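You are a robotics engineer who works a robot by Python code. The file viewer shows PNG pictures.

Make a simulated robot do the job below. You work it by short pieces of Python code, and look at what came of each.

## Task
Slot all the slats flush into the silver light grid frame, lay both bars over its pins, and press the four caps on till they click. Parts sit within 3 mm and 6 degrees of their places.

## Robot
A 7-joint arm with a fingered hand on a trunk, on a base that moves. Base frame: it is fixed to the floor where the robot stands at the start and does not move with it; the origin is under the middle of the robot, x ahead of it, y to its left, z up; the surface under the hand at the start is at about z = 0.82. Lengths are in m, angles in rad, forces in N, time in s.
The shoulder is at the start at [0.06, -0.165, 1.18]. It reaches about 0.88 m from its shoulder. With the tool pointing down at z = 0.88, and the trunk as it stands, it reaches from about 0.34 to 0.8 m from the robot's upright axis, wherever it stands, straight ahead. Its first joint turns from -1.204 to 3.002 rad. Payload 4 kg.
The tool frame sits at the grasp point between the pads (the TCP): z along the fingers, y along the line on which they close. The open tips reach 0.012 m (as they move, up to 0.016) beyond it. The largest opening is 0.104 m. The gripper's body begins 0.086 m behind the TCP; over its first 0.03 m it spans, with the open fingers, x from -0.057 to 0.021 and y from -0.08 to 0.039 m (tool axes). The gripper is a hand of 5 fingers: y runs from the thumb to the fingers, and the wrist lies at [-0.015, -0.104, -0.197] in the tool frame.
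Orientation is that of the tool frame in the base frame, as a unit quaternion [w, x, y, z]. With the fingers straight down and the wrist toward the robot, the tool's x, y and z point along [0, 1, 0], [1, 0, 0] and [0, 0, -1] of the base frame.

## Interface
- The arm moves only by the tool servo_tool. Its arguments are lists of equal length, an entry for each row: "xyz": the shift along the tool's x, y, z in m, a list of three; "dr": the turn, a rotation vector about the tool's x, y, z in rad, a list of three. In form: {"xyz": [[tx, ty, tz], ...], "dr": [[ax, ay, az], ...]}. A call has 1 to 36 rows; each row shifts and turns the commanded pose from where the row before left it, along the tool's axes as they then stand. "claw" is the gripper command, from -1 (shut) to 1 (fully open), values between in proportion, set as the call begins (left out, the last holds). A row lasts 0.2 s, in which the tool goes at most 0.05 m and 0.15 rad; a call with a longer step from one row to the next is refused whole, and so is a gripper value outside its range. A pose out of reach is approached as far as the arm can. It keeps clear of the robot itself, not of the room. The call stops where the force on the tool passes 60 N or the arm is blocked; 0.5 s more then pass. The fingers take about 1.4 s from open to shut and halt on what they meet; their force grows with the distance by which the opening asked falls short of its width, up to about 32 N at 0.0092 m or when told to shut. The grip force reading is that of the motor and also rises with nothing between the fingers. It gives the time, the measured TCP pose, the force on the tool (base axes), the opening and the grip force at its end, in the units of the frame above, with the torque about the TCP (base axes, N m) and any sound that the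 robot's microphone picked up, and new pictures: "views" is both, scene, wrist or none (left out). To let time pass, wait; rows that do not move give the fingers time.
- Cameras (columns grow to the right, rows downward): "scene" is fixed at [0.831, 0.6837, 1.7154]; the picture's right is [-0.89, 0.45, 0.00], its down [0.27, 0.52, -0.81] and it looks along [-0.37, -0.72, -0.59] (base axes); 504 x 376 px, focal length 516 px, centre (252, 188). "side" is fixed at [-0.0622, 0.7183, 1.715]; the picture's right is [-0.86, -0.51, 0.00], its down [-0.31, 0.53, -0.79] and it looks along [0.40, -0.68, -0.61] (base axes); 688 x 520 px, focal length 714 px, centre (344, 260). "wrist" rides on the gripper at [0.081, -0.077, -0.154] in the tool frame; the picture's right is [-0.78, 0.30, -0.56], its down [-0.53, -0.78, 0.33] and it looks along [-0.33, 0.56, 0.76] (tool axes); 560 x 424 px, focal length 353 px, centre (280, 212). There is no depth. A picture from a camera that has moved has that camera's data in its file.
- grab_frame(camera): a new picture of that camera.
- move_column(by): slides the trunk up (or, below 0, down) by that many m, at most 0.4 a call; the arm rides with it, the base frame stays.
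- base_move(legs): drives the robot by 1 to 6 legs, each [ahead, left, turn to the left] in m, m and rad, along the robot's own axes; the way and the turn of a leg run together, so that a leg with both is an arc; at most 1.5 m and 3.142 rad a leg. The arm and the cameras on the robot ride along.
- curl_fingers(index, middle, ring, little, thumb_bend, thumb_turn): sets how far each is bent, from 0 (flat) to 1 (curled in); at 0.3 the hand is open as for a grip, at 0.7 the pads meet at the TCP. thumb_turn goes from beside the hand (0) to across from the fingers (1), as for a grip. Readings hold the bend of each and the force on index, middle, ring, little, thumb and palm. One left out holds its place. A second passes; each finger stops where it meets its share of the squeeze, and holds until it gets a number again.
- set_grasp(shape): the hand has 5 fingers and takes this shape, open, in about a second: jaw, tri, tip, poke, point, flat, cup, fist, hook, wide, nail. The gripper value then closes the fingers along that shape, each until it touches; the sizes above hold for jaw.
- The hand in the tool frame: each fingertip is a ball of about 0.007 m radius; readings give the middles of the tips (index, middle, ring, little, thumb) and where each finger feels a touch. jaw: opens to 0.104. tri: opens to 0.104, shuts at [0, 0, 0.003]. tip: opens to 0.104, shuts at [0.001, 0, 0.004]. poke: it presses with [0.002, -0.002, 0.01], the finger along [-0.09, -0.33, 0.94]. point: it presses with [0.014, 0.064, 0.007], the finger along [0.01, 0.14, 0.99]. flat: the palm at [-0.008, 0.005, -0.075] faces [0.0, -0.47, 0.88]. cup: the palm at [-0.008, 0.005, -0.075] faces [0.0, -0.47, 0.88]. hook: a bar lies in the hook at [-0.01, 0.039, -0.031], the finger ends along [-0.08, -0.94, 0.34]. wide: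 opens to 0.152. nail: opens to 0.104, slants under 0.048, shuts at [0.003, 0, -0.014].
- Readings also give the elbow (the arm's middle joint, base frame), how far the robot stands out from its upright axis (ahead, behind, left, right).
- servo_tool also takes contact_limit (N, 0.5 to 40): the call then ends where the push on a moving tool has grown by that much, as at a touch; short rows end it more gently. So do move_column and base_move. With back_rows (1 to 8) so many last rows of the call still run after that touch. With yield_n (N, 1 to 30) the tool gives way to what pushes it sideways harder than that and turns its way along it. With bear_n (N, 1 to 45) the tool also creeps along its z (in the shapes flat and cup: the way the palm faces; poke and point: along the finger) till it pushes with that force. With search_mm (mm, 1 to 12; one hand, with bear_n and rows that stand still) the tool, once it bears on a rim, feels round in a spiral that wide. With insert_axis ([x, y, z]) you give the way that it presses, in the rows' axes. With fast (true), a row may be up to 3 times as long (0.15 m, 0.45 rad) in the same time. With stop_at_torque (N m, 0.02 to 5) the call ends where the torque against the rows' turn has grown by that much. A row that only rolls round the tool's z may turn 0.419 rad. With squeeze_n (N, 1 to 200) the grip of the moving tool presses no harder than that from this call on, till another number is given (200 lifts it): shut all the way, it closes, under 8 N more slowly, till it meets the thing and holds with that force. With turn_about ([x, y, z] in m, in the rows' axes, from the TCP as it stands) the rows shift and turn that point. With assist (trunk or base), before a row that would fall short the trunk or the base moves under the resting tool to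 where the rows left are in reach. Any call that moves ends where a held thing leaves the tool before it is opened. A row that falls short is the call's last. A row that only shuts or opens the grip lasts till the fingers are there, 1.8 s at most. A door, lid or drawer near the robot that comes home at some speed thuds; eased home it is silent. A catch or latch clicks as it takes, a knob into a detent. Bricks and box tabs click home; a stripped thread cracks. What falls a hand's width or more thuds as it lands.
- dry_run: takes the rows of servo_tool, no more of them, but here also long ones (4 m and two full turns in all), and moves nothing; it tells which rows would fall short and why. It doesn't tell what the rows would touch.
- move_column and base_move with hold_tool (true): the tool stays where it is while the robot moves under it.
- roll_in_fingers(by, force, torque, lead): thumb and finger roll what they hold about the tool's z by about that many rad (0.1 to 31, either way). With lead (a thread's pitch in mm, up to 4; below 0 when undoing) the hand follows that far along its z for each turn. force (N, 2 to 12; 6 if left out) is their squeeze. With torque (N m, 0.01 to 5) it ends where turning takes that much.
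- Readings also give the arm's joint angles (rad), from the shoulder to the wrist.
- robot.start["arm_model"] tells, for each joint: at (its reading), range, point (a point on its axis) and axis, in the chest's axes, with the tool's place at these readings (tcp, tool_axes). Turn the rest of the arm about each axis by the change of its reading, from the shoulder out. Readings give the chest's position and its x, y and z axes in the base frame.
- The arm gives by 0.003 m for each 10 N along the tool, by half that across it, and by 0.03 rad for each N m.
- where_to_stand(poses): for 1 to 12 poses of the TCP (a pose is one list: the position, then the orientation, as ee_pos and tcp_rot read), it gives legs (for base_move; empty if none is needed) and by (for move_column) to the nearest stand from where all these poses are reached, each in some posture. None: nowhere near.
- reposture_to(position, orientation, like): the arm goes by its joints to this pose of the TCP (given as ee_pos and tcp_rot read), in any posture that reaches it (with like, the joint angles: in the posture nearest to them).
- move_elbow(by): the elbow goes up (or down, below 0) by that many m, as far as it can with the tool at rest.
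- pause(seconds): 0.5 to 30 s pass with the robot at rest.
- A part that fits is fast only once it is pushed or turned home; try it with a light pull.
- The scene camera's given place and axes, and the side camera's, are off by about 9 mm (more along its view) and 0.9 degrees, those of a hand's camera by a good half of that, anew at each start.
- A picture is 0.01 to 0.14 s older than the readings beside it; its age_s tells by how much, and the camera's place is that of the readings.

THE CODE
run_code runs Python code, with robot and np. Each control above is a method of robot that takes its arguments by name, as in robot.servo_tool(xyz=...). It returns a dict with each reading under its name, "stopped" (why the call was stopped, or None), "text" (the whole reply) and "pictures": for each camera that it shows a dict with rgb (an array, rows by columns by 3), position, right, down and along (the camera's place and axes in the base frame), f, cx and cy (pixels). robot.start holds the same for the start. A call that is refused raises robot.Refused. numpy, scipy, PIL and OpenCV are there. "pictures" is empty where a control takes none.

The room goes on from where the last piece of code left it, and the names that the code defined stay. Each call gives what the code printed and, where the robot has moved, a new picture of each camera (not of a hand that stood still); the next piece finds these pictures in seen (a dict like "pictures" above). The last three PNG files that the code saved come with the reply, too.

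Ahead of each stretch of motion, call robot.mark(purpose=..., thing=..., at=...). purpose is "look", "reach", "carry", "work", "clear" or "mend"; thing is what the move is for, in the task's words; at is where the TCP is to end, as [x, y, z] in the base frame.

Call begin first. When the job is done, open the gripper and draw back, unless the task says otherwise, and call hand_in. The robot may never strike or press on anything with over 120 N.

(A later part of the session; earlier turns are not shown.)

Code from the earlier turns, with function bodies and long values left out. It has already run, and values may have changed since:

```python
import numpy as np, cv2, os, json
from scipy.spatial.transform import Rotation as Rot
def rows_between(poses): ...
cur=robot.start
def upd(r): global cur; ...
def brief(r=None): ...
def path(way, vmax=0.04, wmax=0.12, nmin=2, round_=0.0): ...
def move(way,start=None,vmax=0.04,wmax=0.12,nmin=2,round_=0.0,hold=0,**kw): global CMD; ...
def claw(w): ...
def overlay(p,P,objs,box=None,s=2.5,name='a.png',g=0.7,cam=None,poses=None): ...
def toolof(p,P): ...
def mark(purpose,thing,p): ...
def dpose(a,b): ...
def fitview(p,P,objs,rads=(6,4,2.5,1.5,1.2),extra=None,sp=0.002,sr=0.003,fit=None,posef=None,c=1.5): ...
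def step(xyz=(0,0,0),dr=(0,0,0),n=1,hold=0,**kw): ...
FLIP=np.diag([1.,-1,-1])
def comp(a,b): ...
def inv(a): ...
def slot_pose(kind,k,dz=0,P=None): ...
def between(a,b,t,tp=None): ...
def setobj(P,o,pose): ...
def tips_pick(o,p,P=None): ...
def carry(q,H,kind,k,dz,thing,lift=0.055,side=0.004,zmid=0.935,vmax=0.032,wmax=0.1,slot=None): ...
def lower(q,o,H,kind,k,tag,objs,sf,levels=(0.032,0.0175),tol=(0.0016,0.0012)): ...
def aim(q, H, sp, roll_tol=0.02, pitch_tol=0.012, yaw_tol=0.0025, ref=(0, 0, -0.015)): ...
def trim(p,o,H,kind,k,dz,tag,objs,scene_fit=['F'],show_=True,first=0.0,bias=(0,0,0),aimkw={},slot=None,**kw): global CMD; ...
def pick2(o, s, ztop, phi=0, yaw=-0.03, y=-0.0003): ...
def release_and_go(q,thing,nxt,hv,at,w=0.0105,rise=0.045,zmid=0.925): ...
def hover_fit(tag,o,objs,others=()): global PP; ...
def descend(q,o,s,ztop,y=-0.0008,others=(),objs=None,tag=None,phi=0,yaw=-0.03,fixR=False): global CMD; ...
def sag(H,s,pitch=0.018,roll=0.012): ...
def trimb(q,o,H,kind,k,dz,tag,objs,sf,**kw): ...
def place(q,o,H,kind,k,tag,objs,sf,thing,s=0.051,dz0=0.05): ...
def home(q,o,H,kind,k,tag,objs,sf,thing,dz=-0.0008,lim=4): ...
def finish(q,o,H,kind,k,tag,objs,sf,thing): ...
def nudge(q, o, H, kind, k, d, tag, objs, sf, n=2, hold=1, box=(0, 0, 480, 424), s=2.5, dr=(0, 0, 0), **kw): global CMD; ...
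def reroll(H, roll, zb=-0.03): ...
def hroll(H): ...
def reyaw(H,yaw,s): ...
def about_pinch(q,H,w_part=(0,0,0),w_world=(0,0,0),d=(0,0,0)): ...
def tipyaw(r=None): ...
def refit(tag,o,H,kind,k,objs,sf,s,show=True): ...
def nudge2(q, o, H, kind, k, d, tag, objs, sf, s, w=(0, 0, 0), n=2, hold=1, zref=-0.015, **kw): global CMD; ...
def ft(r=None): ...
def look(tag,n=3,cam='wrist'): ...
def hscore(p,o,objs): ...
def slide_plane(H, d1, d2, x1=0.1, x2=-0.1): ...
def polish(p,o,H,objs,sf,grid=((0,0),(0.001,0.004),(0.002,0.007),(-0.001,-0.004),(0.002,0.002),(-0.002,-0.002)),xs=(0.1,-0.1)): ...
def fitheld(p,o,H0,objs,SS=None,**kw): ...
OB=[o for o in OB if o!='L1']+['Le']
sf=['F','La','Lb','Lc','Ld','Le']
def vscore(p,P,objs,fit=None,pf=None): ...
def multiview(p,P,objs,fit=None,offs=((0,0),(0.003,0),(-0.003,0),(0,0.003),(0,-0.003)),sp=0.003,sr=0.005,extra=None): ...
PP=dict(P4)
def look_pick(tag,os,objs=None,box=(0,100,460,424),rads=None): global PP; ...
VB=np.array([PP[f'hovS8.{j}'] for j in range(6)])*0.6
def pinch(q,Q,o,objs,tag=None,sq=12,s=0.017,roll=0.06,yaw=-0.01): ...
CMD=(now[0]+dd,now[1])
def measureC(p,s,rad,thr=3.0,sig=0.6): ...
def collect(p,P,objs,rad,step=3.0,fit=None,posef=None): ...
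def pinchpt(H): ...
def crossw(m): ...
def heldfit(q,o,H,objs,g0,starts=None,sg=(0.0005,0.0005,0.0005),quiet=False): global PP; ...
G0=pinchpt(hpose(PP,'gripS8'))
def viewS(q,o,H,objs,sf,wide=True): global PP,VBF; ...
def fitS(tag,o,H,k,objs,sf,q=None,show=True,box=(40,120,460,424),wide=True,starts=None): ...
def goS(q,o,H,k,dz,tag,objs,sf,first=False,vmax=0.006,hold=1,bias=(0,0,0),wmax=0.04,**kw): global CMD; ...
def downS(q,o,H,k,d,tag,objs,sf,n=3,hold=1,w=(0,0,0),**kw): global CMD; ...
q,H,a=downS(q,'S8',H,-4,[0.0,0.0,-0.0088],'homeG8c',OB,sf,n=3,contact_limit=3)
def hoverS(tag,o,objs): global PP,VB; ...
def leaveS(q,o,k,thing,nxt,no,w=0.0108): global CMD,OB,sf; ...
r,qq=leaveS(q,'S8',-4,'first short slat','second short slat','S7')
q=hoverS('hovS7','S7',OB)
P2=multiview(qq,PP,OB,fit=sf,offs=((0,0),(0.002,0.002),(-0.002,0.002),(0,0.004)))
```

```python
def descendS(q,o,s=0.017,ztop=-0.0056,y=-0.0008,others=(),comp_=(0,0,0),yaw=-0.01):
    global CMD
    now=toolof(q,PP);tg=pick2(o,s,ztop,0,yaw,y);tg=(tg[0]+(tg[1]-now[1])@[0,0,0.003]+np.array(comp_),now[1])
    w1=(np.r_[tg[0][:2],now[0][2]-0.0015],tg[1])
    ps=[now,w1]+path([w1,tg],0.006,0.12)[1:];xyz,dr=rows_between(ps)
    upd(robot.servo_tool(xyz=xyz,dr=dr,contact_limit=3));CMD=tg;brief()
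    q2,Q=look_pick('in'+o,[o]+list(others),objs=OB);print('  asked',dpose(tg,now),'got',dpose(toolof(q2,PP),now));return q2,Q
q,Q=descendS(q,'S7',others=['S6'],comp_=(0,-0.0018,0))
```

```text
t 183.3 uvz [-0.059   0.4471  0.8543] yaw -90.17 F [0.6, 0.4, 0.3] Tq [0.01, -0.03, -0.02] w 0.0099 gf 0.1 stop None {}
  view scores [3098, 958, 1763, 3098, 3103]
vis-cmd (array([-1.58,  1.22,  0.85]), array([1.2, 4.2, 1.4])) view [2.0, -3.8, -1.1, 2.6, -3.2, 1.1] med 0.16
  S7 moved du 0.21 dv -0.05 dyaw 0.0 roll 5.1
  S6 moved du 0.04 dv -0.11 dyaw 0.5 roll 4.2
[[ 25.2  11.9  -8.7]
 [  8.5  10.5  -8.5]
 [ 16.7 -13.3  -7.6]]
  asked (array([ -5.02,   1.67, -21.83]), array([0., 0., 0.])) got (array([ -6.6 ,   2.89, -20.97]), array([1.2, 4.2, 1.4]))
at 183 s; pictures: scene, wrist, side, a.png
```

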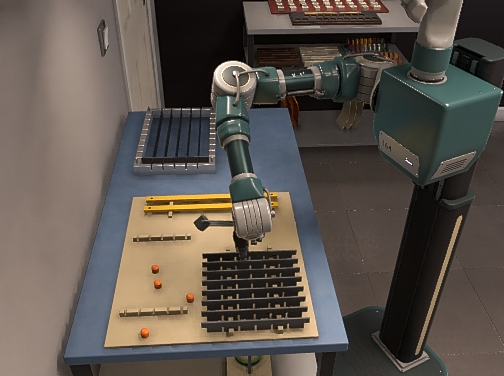

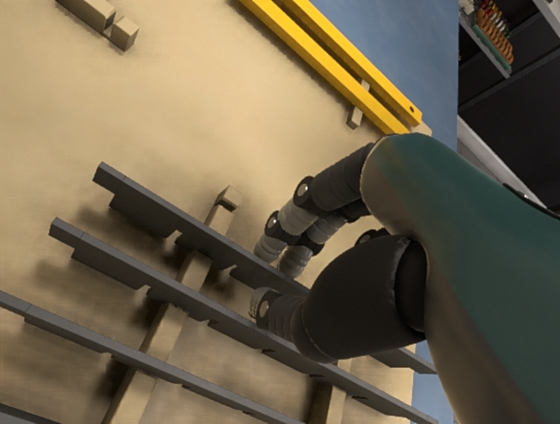

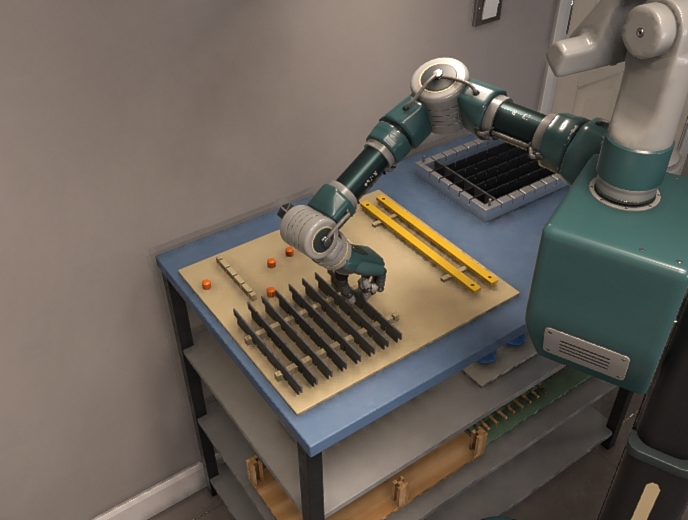

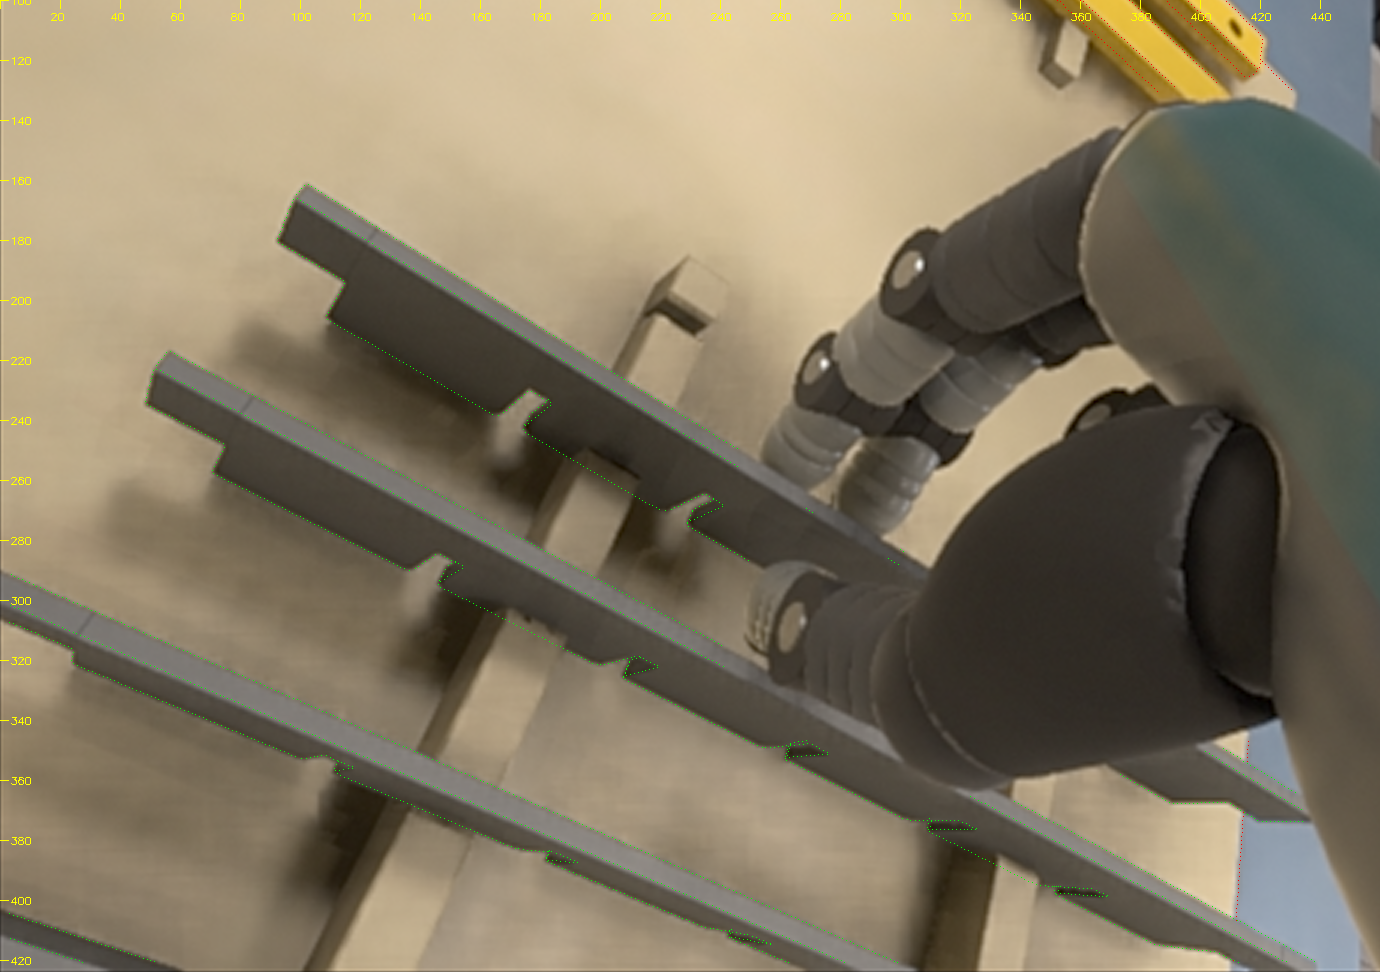

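```python
def seteul(g0,roll,pitch,yaw):
    R=Rot.from_euler('xyz',[roll,pitch,yaw]).as_matrix()@FLIP;return np.array([0,0,0.003])-R@g0,R
def takeS(q,Q,o,k,thing,eul=(0.08,0.04,-0.022)):
    global G0
    q,H=pinch(q,Q,o,OB);G0=pinchpt(H)
    if G0[2]>-0.007 or cur['finger forces'][4]<7: return q,H,None
    G0=G0+[-0.0002,-0.0002,-0.0002];H=seteul(G0,*eul)
    r=carry(q,H,'S',k,0.038,thing,side=0.0,lift=0.05,zmid=0.922,vmax=0.036);ft()
    if r['stopped']: return q,H,None
    return fitS('hovG'+o[1],o,H,k,OB,sf,starts=[(dp,dy) for dp in (-0.04,-0.02,0,0.025) for dy in (-0.015,0,0.015)])
q,H,a=takeS(q,Q,'S7',-3,'second short slat')
```

```text
t 184.4 uvz [-0.059   0.4472  0.8544] yaw -90.17 F [1.0, 0.2, -0.6] Tq [0.01, -0.02, -0.01] w 0.0001 gf 12.2 stop None {}
184.4 12.2 [5.7, 5.2] 11.0 [[8.7, 7.7, 4.0], [-8.7, 7.1, 4.5], [0.7, -6.6, 2.9]] [[8.3, 2.3, 3.4], [-9.6, 1.7, 4.1], [0.2, 0.1, 3.5]]
  view scores [2799, 1531, 1541, 2799, 2799]
gripS7 in hand: x=-16.53±0.07 y=1.38±0.14 z=-5.29±0.24 roll=26.63±3.66 pitch=3.89±2.76 yaw=-13.37±1.18
  view 1.8±0.1 -3.6±0.2 -1.7±0.1 3.1±1.0 -4.0±0.4 1.2±0.3 | vis-cmd (array([-1.49,  1.53,  0.39]), array([2.1, 3.5, 1.6])) {'S7wr': 171, 'S4wr': 17, 'S5wr': 133, 'S6wr': 180, 'B0wr': 122, 'B1wr': 111, 'Twr': 15} med 0.18
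  pinch point in part frame (s, side, height) [16.5  0.9 -8.4]
t 185.9 uvz [-0.0579  0.4455  0.9052] yaw -90.05 F [-0.5, 0.5, 0.2] Tq [-0.06, -0.03, -0.02] w 0.0001 gf 11.7 stop None {}
t 189.8 uvz [0.4043 0.6513 0.8885] yaw -91.54 F [0.1, -0.4, -0.5] Tq [0.02, -0.01, 0.01] w 0.0001 gf 12.5 stop None {}
[1.775, 1.178, -2.175, 1.363, -1.979, 1.635, -0.918] [5.6, 5.1, 0.0, 0.1, 10.8, 0.0]
189.8 12.5 [5.6, 5.1] 10.8 [[8.7, 7.7, 4.0], [-8.7, 7.1, 4.5], [-0.6, -5.5, 2.5]] [[8.1, 2.6, 4.3], [-8.6, 2.0, 2.6], [-1.0, -0.5, 2.8]]
  view scores [3688, 3815, 2376, 3696, 1945, 3689, 3671] [ 1.2  0.6  1.  -2.6  2.   0.6] sd u 0.09 med 0.26 vis-cmd (array([-0.41,  3.85,  2.08]), array([-0.9,  7.3,  1.3]))
  held scores [(1277, -3), (1277, -3), (506, 2), (1277, -3), (729, 24), (506, 2), (729, 23), (498, 49), (486, 49), (726, 25), (511, 46), (364, 102)]
hovG7 in hand: x=-16.75±0.05 y=1.47±0.08 z=-5.75±0.16 roll=46.18±2.39 pitch=-3.12±1.89 yaw=-35.62±0.73
  vs slot: centre [ 3.74  0.76 40.97] rpy [-26.   44.9  11.7] tab bottoms +x [110.13   1.62  21.18] -x [-103.98   -0.89   30.8 ]
at 190 s; pictures: scene, wrist, side, b.png, a.png
```

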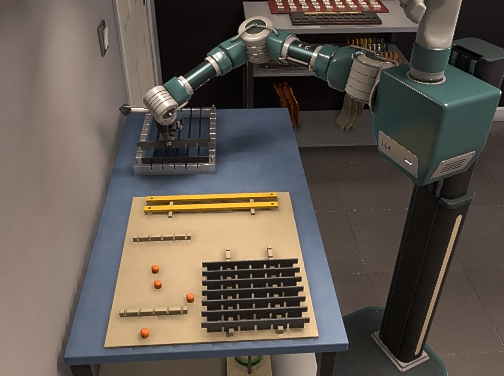

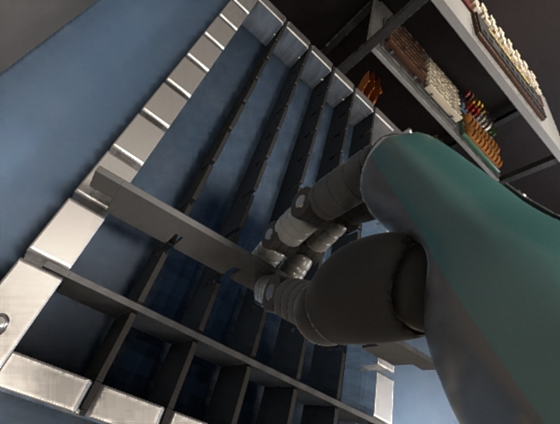

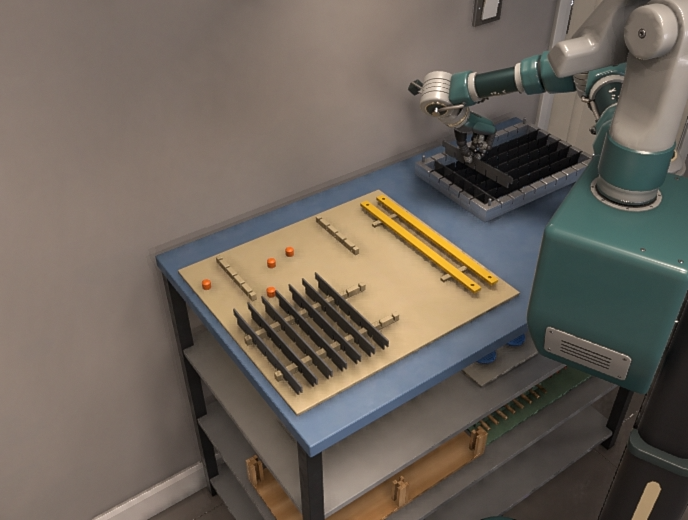

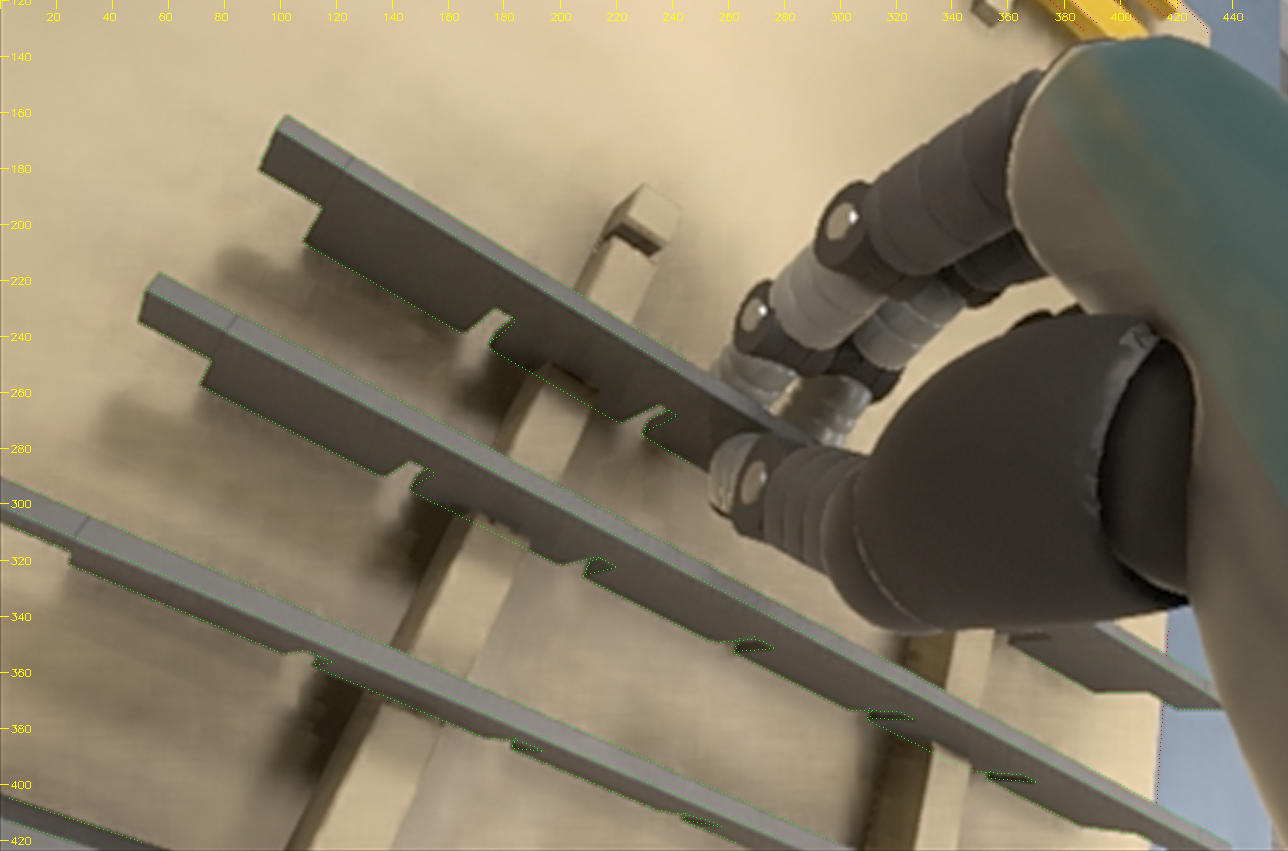

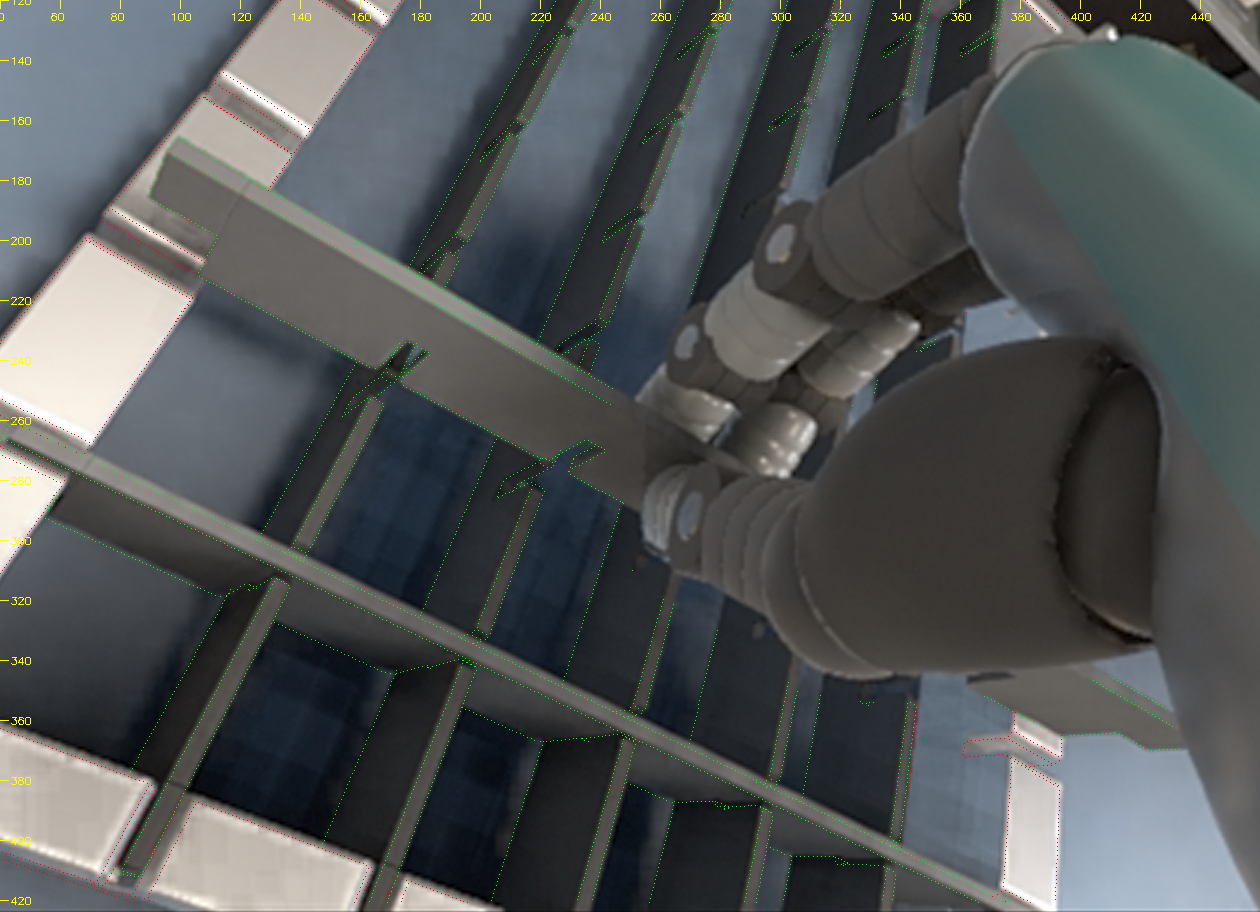

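```python
q,H,a=goS(q,'S7',H,-3,0.0335,'lowG7',OB,sf,first=True,vmax=0.004)
```

```text
t 191.1 uvz [0.4049 0.6488 0.8821] yaw -92.54 F [-0.3, 0.3, -1.0] Tq [-0.02, -0.01, -0.02] w 0.0001 gf 11.8 stop None {}
191.1 11.8 [5.6, 5.0] 10.7 [[8.7, 7.7, 4.0], [-8.7, 7.1, 4.5], [-0.6, -5.5, 2.5]] [[8.1, 1.4, 4.2], [-9.2, 1.4, 3.3], [-1.7, -0.8, 2.6]]
  F uvz [-0.2 -0.4 -1. ]
  view scores [4195, 4173, 3986, 4104, 4134] [ 0.3  0.5  1.1 -3.2  0.9 -1.1] sd u 0.09 med 0.25 vis-cmd (array([-0.9 , -0.91,  0.19]), array([-0.6, -6.3, -1.6]))
  held scores [(672, -29), (1338, -4), (1338, -4), (1338, -4), (1338, -4), (1338, -4), (1338, -4), (1338, -4), (1339, -4), (573, 47)]
lowG7 in hand: x=-16.67±0.05 y=1.54±0.08 z=-5.56±0.16 roll=47.80±2.39 pitch=-3.64±1.88 yaw=-35.50±0.73
  vs slot: centre [-0.83  0.88 33.52] rpy [-4.6  1.1 -1.7] tab bottoms +x [106.33   0.62  18.41] -x [-108.01    0.99   18.64]
  asked (array([ 0.79, -3.46, -6.71]), array([ 45. ,  25.9, -12.2])) got (array([-0.11, -4.37, -6.52]), array([ 44.4,  19.6, -13.6]))
at 191 s; pictures: scene, wrist, side, a.png
```

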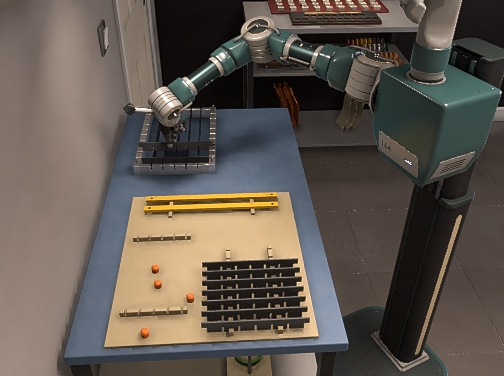

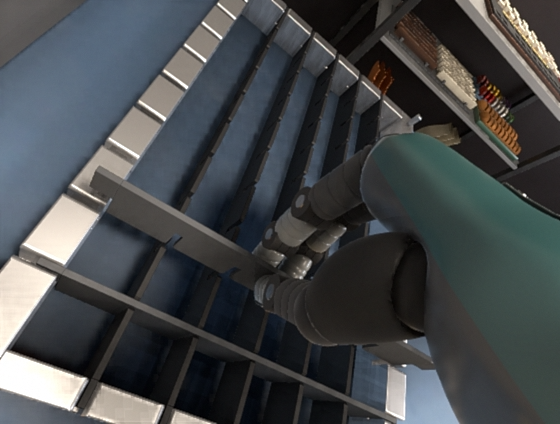

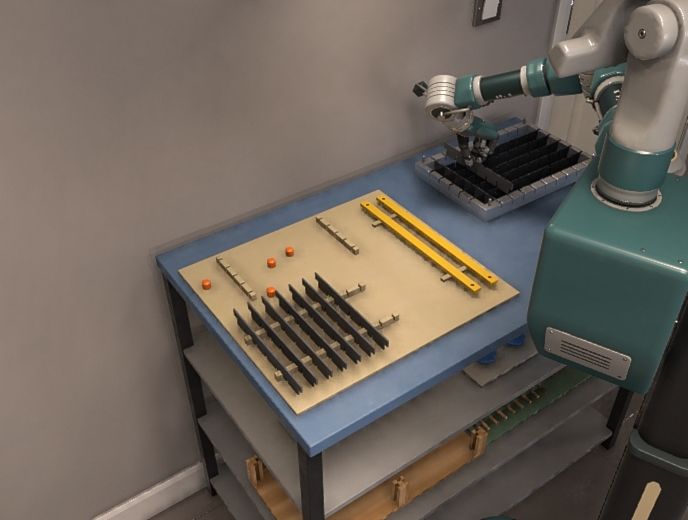

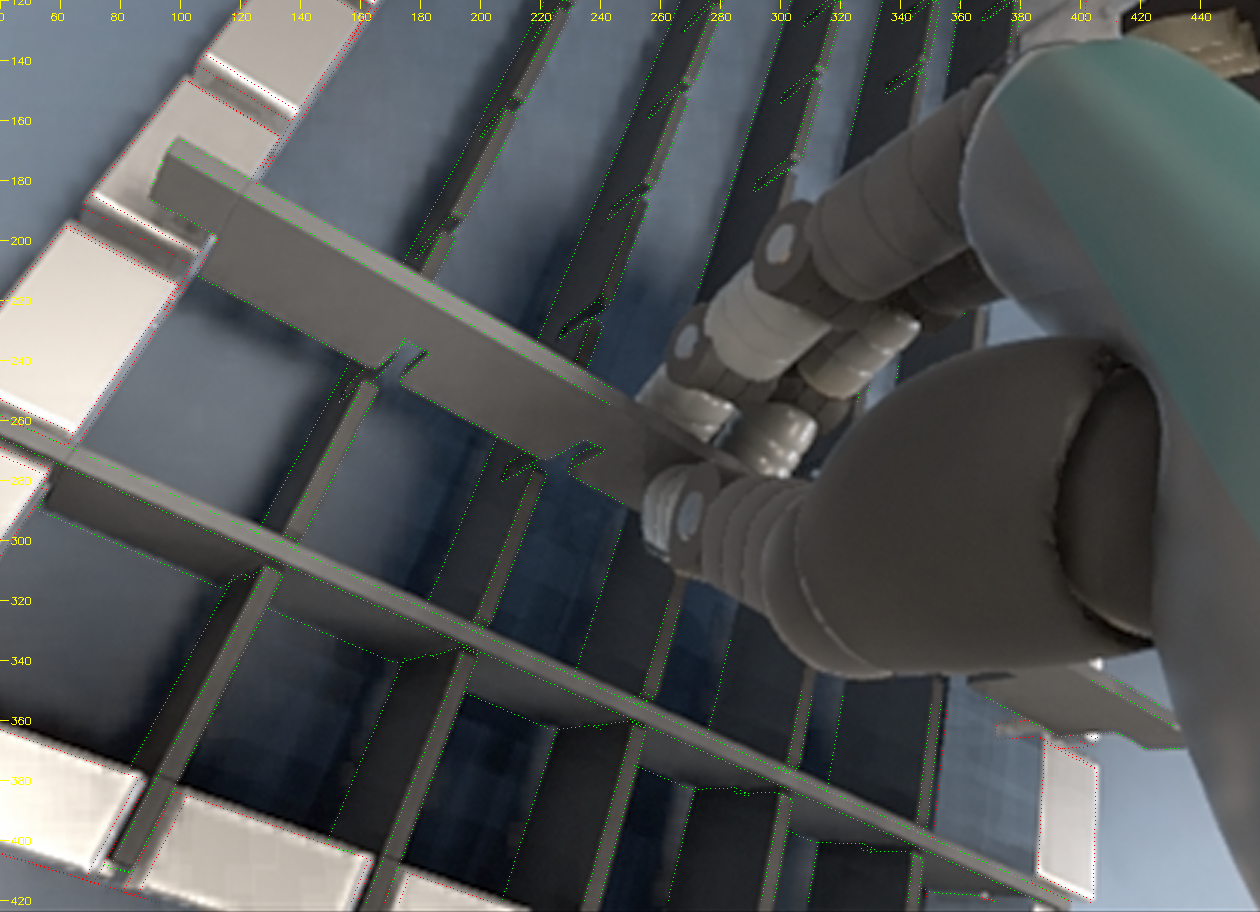

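```python
q,H,a=goS(q,'S7',H,-3,0.0305,'lowG7b',OB,sf,first=True,vmax=0.003,bias=(-0.0002,0,0))
```

```text
t 192.1 uvz [0.4053 0.6472 0.8785] yaw -92.54 F [-0.2, 0.3, -0.9] Tq [0.03, 0.02, 0.02] w 0.0001 gf 11.9 stop None {}
192.1 11.9 [5.7, 5.2] 10.7 [[8.7, 7.7, 4.0], [-8.7, 7.1, 4.5], [-0.6, -5.5, 2.5]] [[8.4, 2.4, 3.7], [-9.8, 2.0, 2.8], [-0.4, -0.7, 3.3]]
  F uvz [-0.2 -0.3 -0.9]
  view scores [4089, 4089, 4101, 4088, 4089] [-0.3 -0.1  2.7  0.5  0.4 -1.6] sd u 0.09 med 0.26 vis-cmd (array([-1.56, -0.54, -0.68]), array([2.2, 0.1, 0.6]))
  held scores [(375, -70), (1290, -7), (1290, -7), (1290, -7), (1291, -7), (1291, -7), (1291, -6), (1291, -7), (1291, -6), (531, 45)]
lowG7b in hand: x=-16.61±0.05 y=1.62±0.09 z=-5.45±0.16 roll=49.13±2.41 pitch=-6.46±1.92 yaw=-34.75±0.75
  vs slot: centre [-0.69  1.53 29.68] rpy [-3.2  1.7 -2. ] tab bottoms +x [106.45   1.27  14.5 ] -x [-107.89    1.7    14.87]
  asked (array([ 0.82,  0.64, -3.02]), array([ 0., -0.,  0.])) got (array([-0.75,  0.1 , -3.7 ]), array([2.2, 0.1, 0.6]))
at 192 s; pictures: scene, wrist, side, a.png
```

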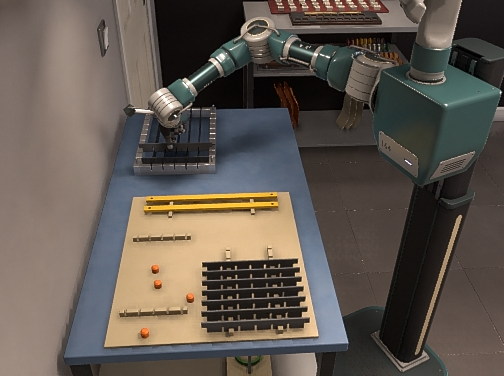

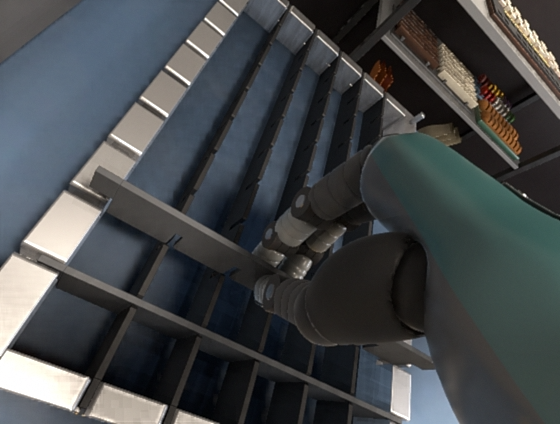

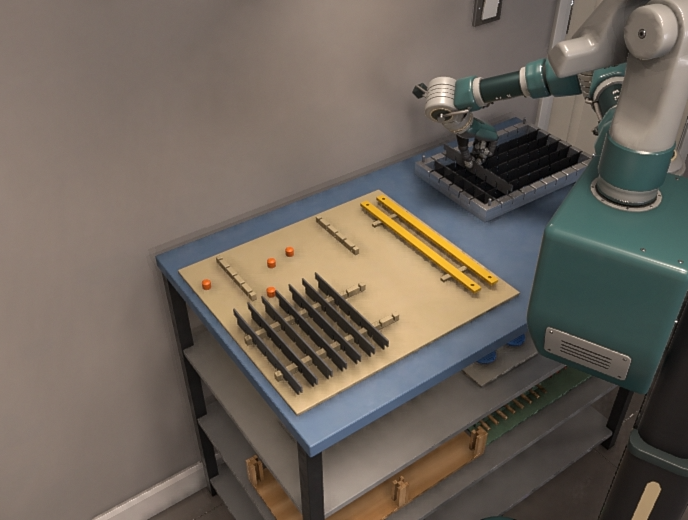

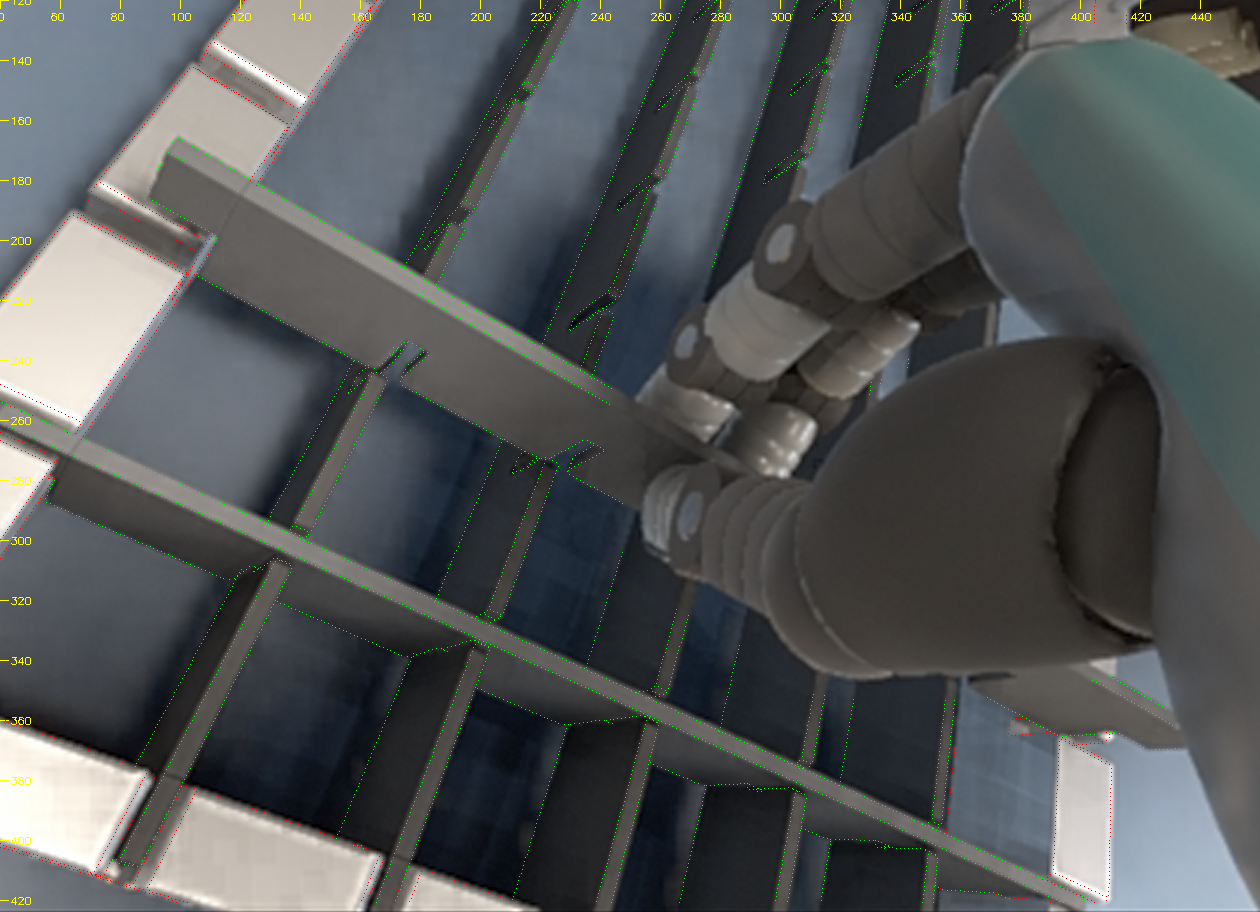

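```python
q,H,a=goS(q,'S7',H,-3,0.0185,'mouthG7',OB,sf,first=True,vmax=0.004,bias=(0.0001,-0.0002,0),contact_limit=3.5)
```

```text
t 193.7 uvz [0.4065 0.6495 0.8662] yaw -92.54 F [-1.0, 0.5, 0.3] Tq [-0.04, -0.03, -0.01] w 0.0001 gf 12.2 stop None {}
193.7 12.2 [5.9, 5.1] 10.9 [[8.7, 7.7, 4.0], [-8.7, 7.1, 4.5], [-0.6, -5.5, 2.5]] [[7.8, 2.0, 3.8], [-9.2, 2.0, 3.1], [-0.8, -1.1, 3.2]]
  F uvz [-0.1 -1.1  0.3]
  view scores [3906, 3917, 4341, 4332, 4337] [-0.2 -1.1  1.6  1.5  1.1  1.4] sd u 0.08 med 0.22 vis-cmd (array([ 0.11,  0.68, -0.07]), array([ 0.5, -0.3, -0.8]))
  held scores [(375, -72), (1250, -4), (1251, -4), (1251, -4), (1251, -4), (1251, -4), (1251, -4), (1251, -4), (1252, -4), (485, 50)]
mouthG7 in hand: x=-16.81±0.05 y=1.36±0.09 z=-5.90±0.17 roll=45.04±2.43 pitch=-3.65±1.96 yaw=-35.86±0.78
  vs slot: centre [ 0.61  0.05 18.85] rpy [-7.6 -1.6 -1.6] tab bottoms +x [107.8   -0.23   4.02] -x [-106.54    0.11    3.69]
  asked (array([  1.71,   0.81, -11.18]), array([-0., -0.,  0.])) got (array([  1.82,   1.49, -11.25]), array([ 0.5, -0.3, -0.8]))
at 194 s; pictures: scene, wrist, side, a.png
```

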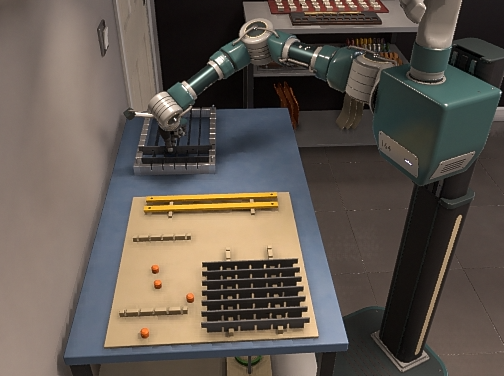

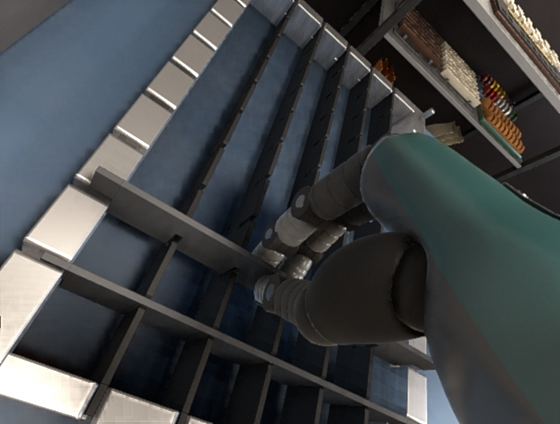

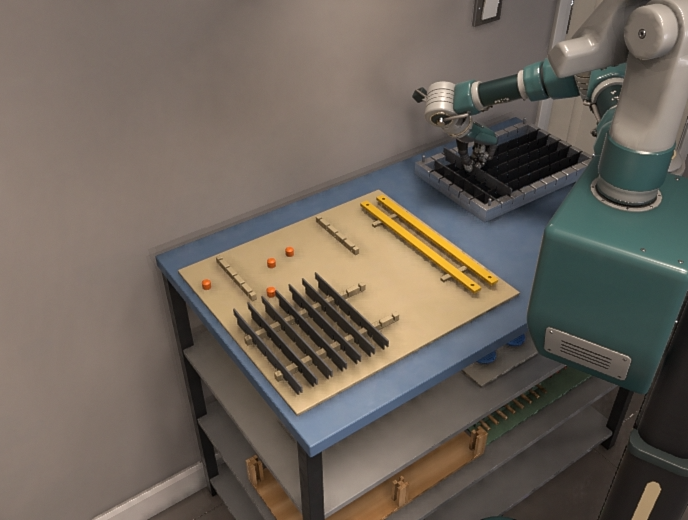

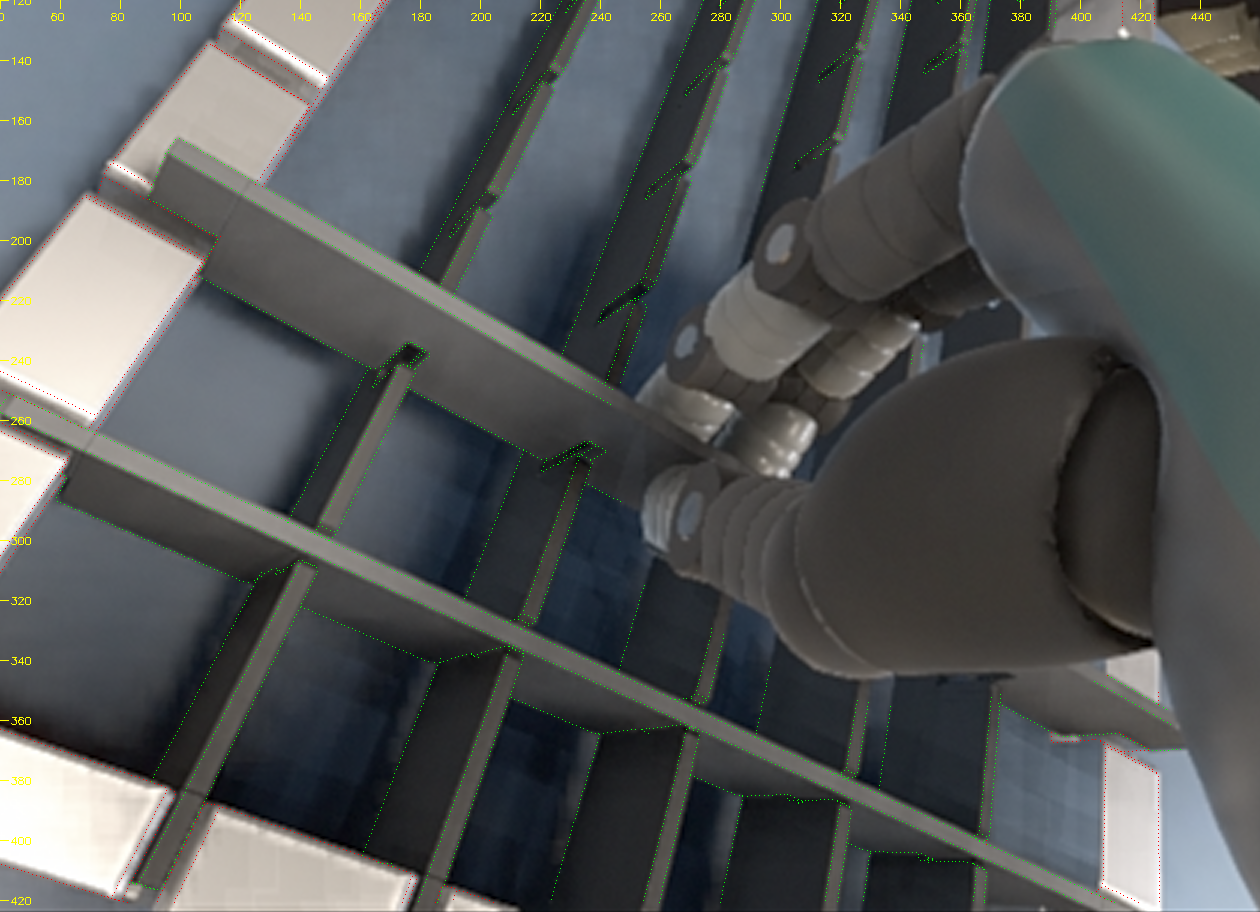

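```python
def homeS(q,o,H,k,thing,tag,bias=(-0.0002,0,0),dz=0.0002,lim=3.5):
    mark('work',thing,comp(slot_pose('S',k,0.0),inv(H))[0])
    return goS(q,o,H,k,dz,tag,OB,sf,first=True,vmax=0.005,bias=bias,contact_limit=lim)
q,H,a=homeS(q,'S7',H,-3,'second short slat','homeG7')
```

```text
t 195.3 uvz [0.4069 0.648  0.8594] yaw -92.54 F [0.1, -0.3, 0.2] Tq [0.02, -0.03, -0.01] w 0.0001 gf 12.0 stop stopped in row 5: the force on the tool changed by as much as was asked; the commanded pose now lies on the row's line, as far along as the tool got {}
195.3 12.0 [5.7, 4.6] 10.2 [[8.8, 6.3, 4.4], [-9.7, 7.4, 3.1], [-0.3, -6.4, 3.2]] [[8.9, 1.3, 3.6], [-9.7, 2.6, 2.7], [-0.5, -0.8, 3.3]]
  F uvz [0.2 0.2 0.2]
  view scores [4441, 4441, 4453, 4439, 4441] [-0.6 -1.2  1.8  1.3  1.3 -0.2] sd u 0.07 med 0.20 vis-cmd (array([ 0.13, -0.53, 11.5 ]), array([-0.7,  0.2,  0.1]))
  held scores [(1065, -6), (1065, -6), (1066, -6), (1066, -6), (1066, -6), (1066, -6), (1066, -6), (647, 10), (650, 10), (482, 56)]
homeG7 in hand: x=-16.38±0.06 y=0.84±0.10 z=-6.11±0.19 roll=15.10±2.48 pitch=-5.92±2.15 yaw=-41.55±0.84
  vs slot: centre [-0.29  0.47 11.89] rpy [-37.3   1.7   4.1] tab bottoms +x [106.86   0.35  -3.28] -x [-107.48   -0.53   -2.91]
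  asked (array([ -0.03,  -0.81, -18.66]), array([0., 0., 0.])) got (array([ 0.1 , -1.34, -7.16]), array([-0.7,  0.2,  0.1]))
at 195 s; pictures: scene, wrist, side, a.png
```

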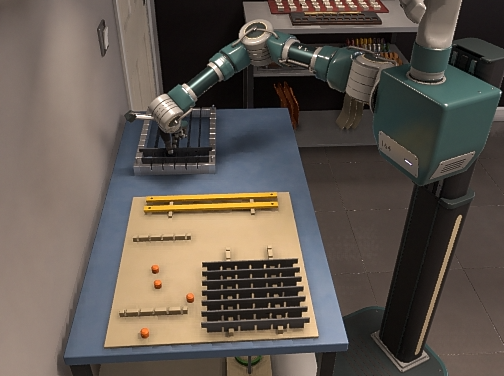

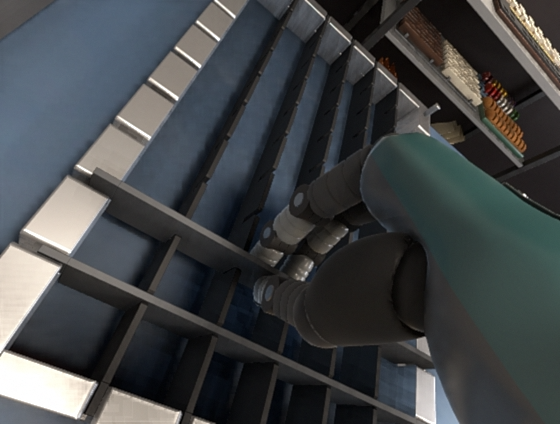

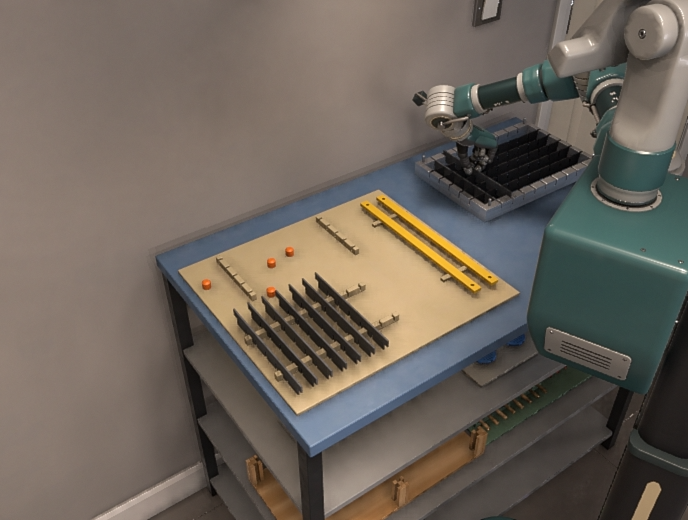

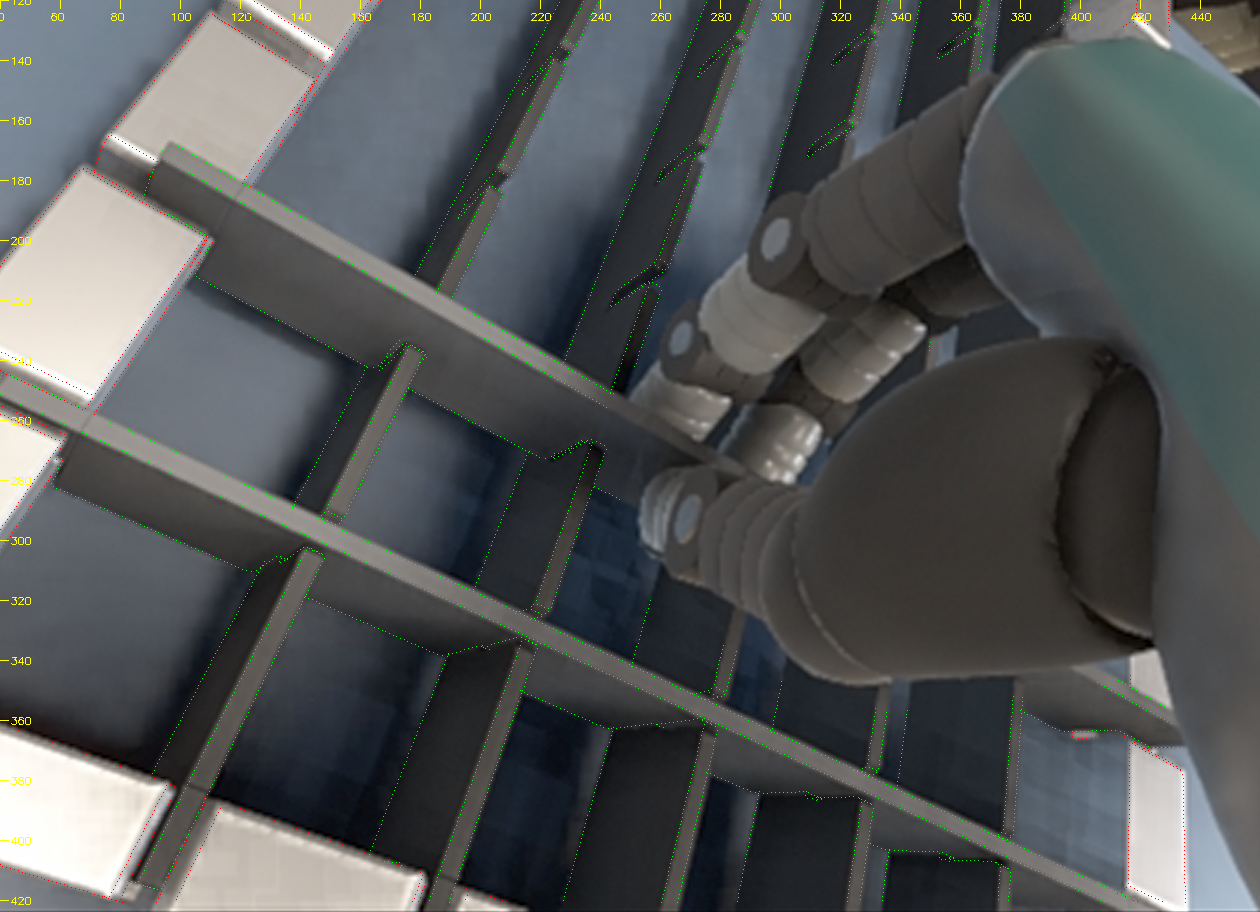

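```python
q,H,a=downS(q,'S7',H,-3,[0.0,0.0,-0.0118],'homeG7b',OB,sf,n=3,contact_limit=5)
```

```text
t 196.3 uvz [0.4073 0.6486 0.8487] yaw -92.32 F [3.0, -1.2, 3.4] Tq [-0.07, 0.1, 0.1] w 0.0001 gf 11.4 stop None {}
196.3 11.4 [5.0, 9.5] 9.9 [[7.6, 5.8, 4.0], [-9.7, 7.4, 3.1], [-0.8, -6.4, 2.6]] [[8.9, 1.0, 4.3], [-10.6, 3.5, 3.0], [-0.8, -0.3, 2.7]]
  F uvz [-0.1  3.2  3.4]
  view scores [4369, 4297, 4286, 4337, 4366] [ 0.5 -1.5  2.7 -1.8  2.7 -1.2] sd u 0.07 med 0.18 vis-cmd (array([0.3 , 1.1 , 1.75]), array([-0.3, -0.4,  1.6]))
  held scores [(323, -33), (781, -12), (608, 10), (781, -12), (648, 10), (781, -12), (650, 50), (730, -2), (649, 51), (398, 53)]
homeG7b in hand: x=-16.84±0.07 y=0.75±0.13 z=-6.29±0.26 roll=20.47±2.90 pitch=-11.98±2.57 yaw=-37.06±1.08
  vs slot: centre [0.35 0.27 2.01] rpy [-32.3   7.8   0.9] tab bottoms +x [107.41  -0.12 -13.81] -x [-106.93   -0.31  -12.15]
  asked (array([ 2.00e-02,  1.00e-02, -1.18e+01]), array([0., 0., 0.])) got (array([  0.32,   1.11, -10.05]), array([-0.3, -0.4,  1.6]))
at 196 s; pictures: scene, wrist, side, a.png
```

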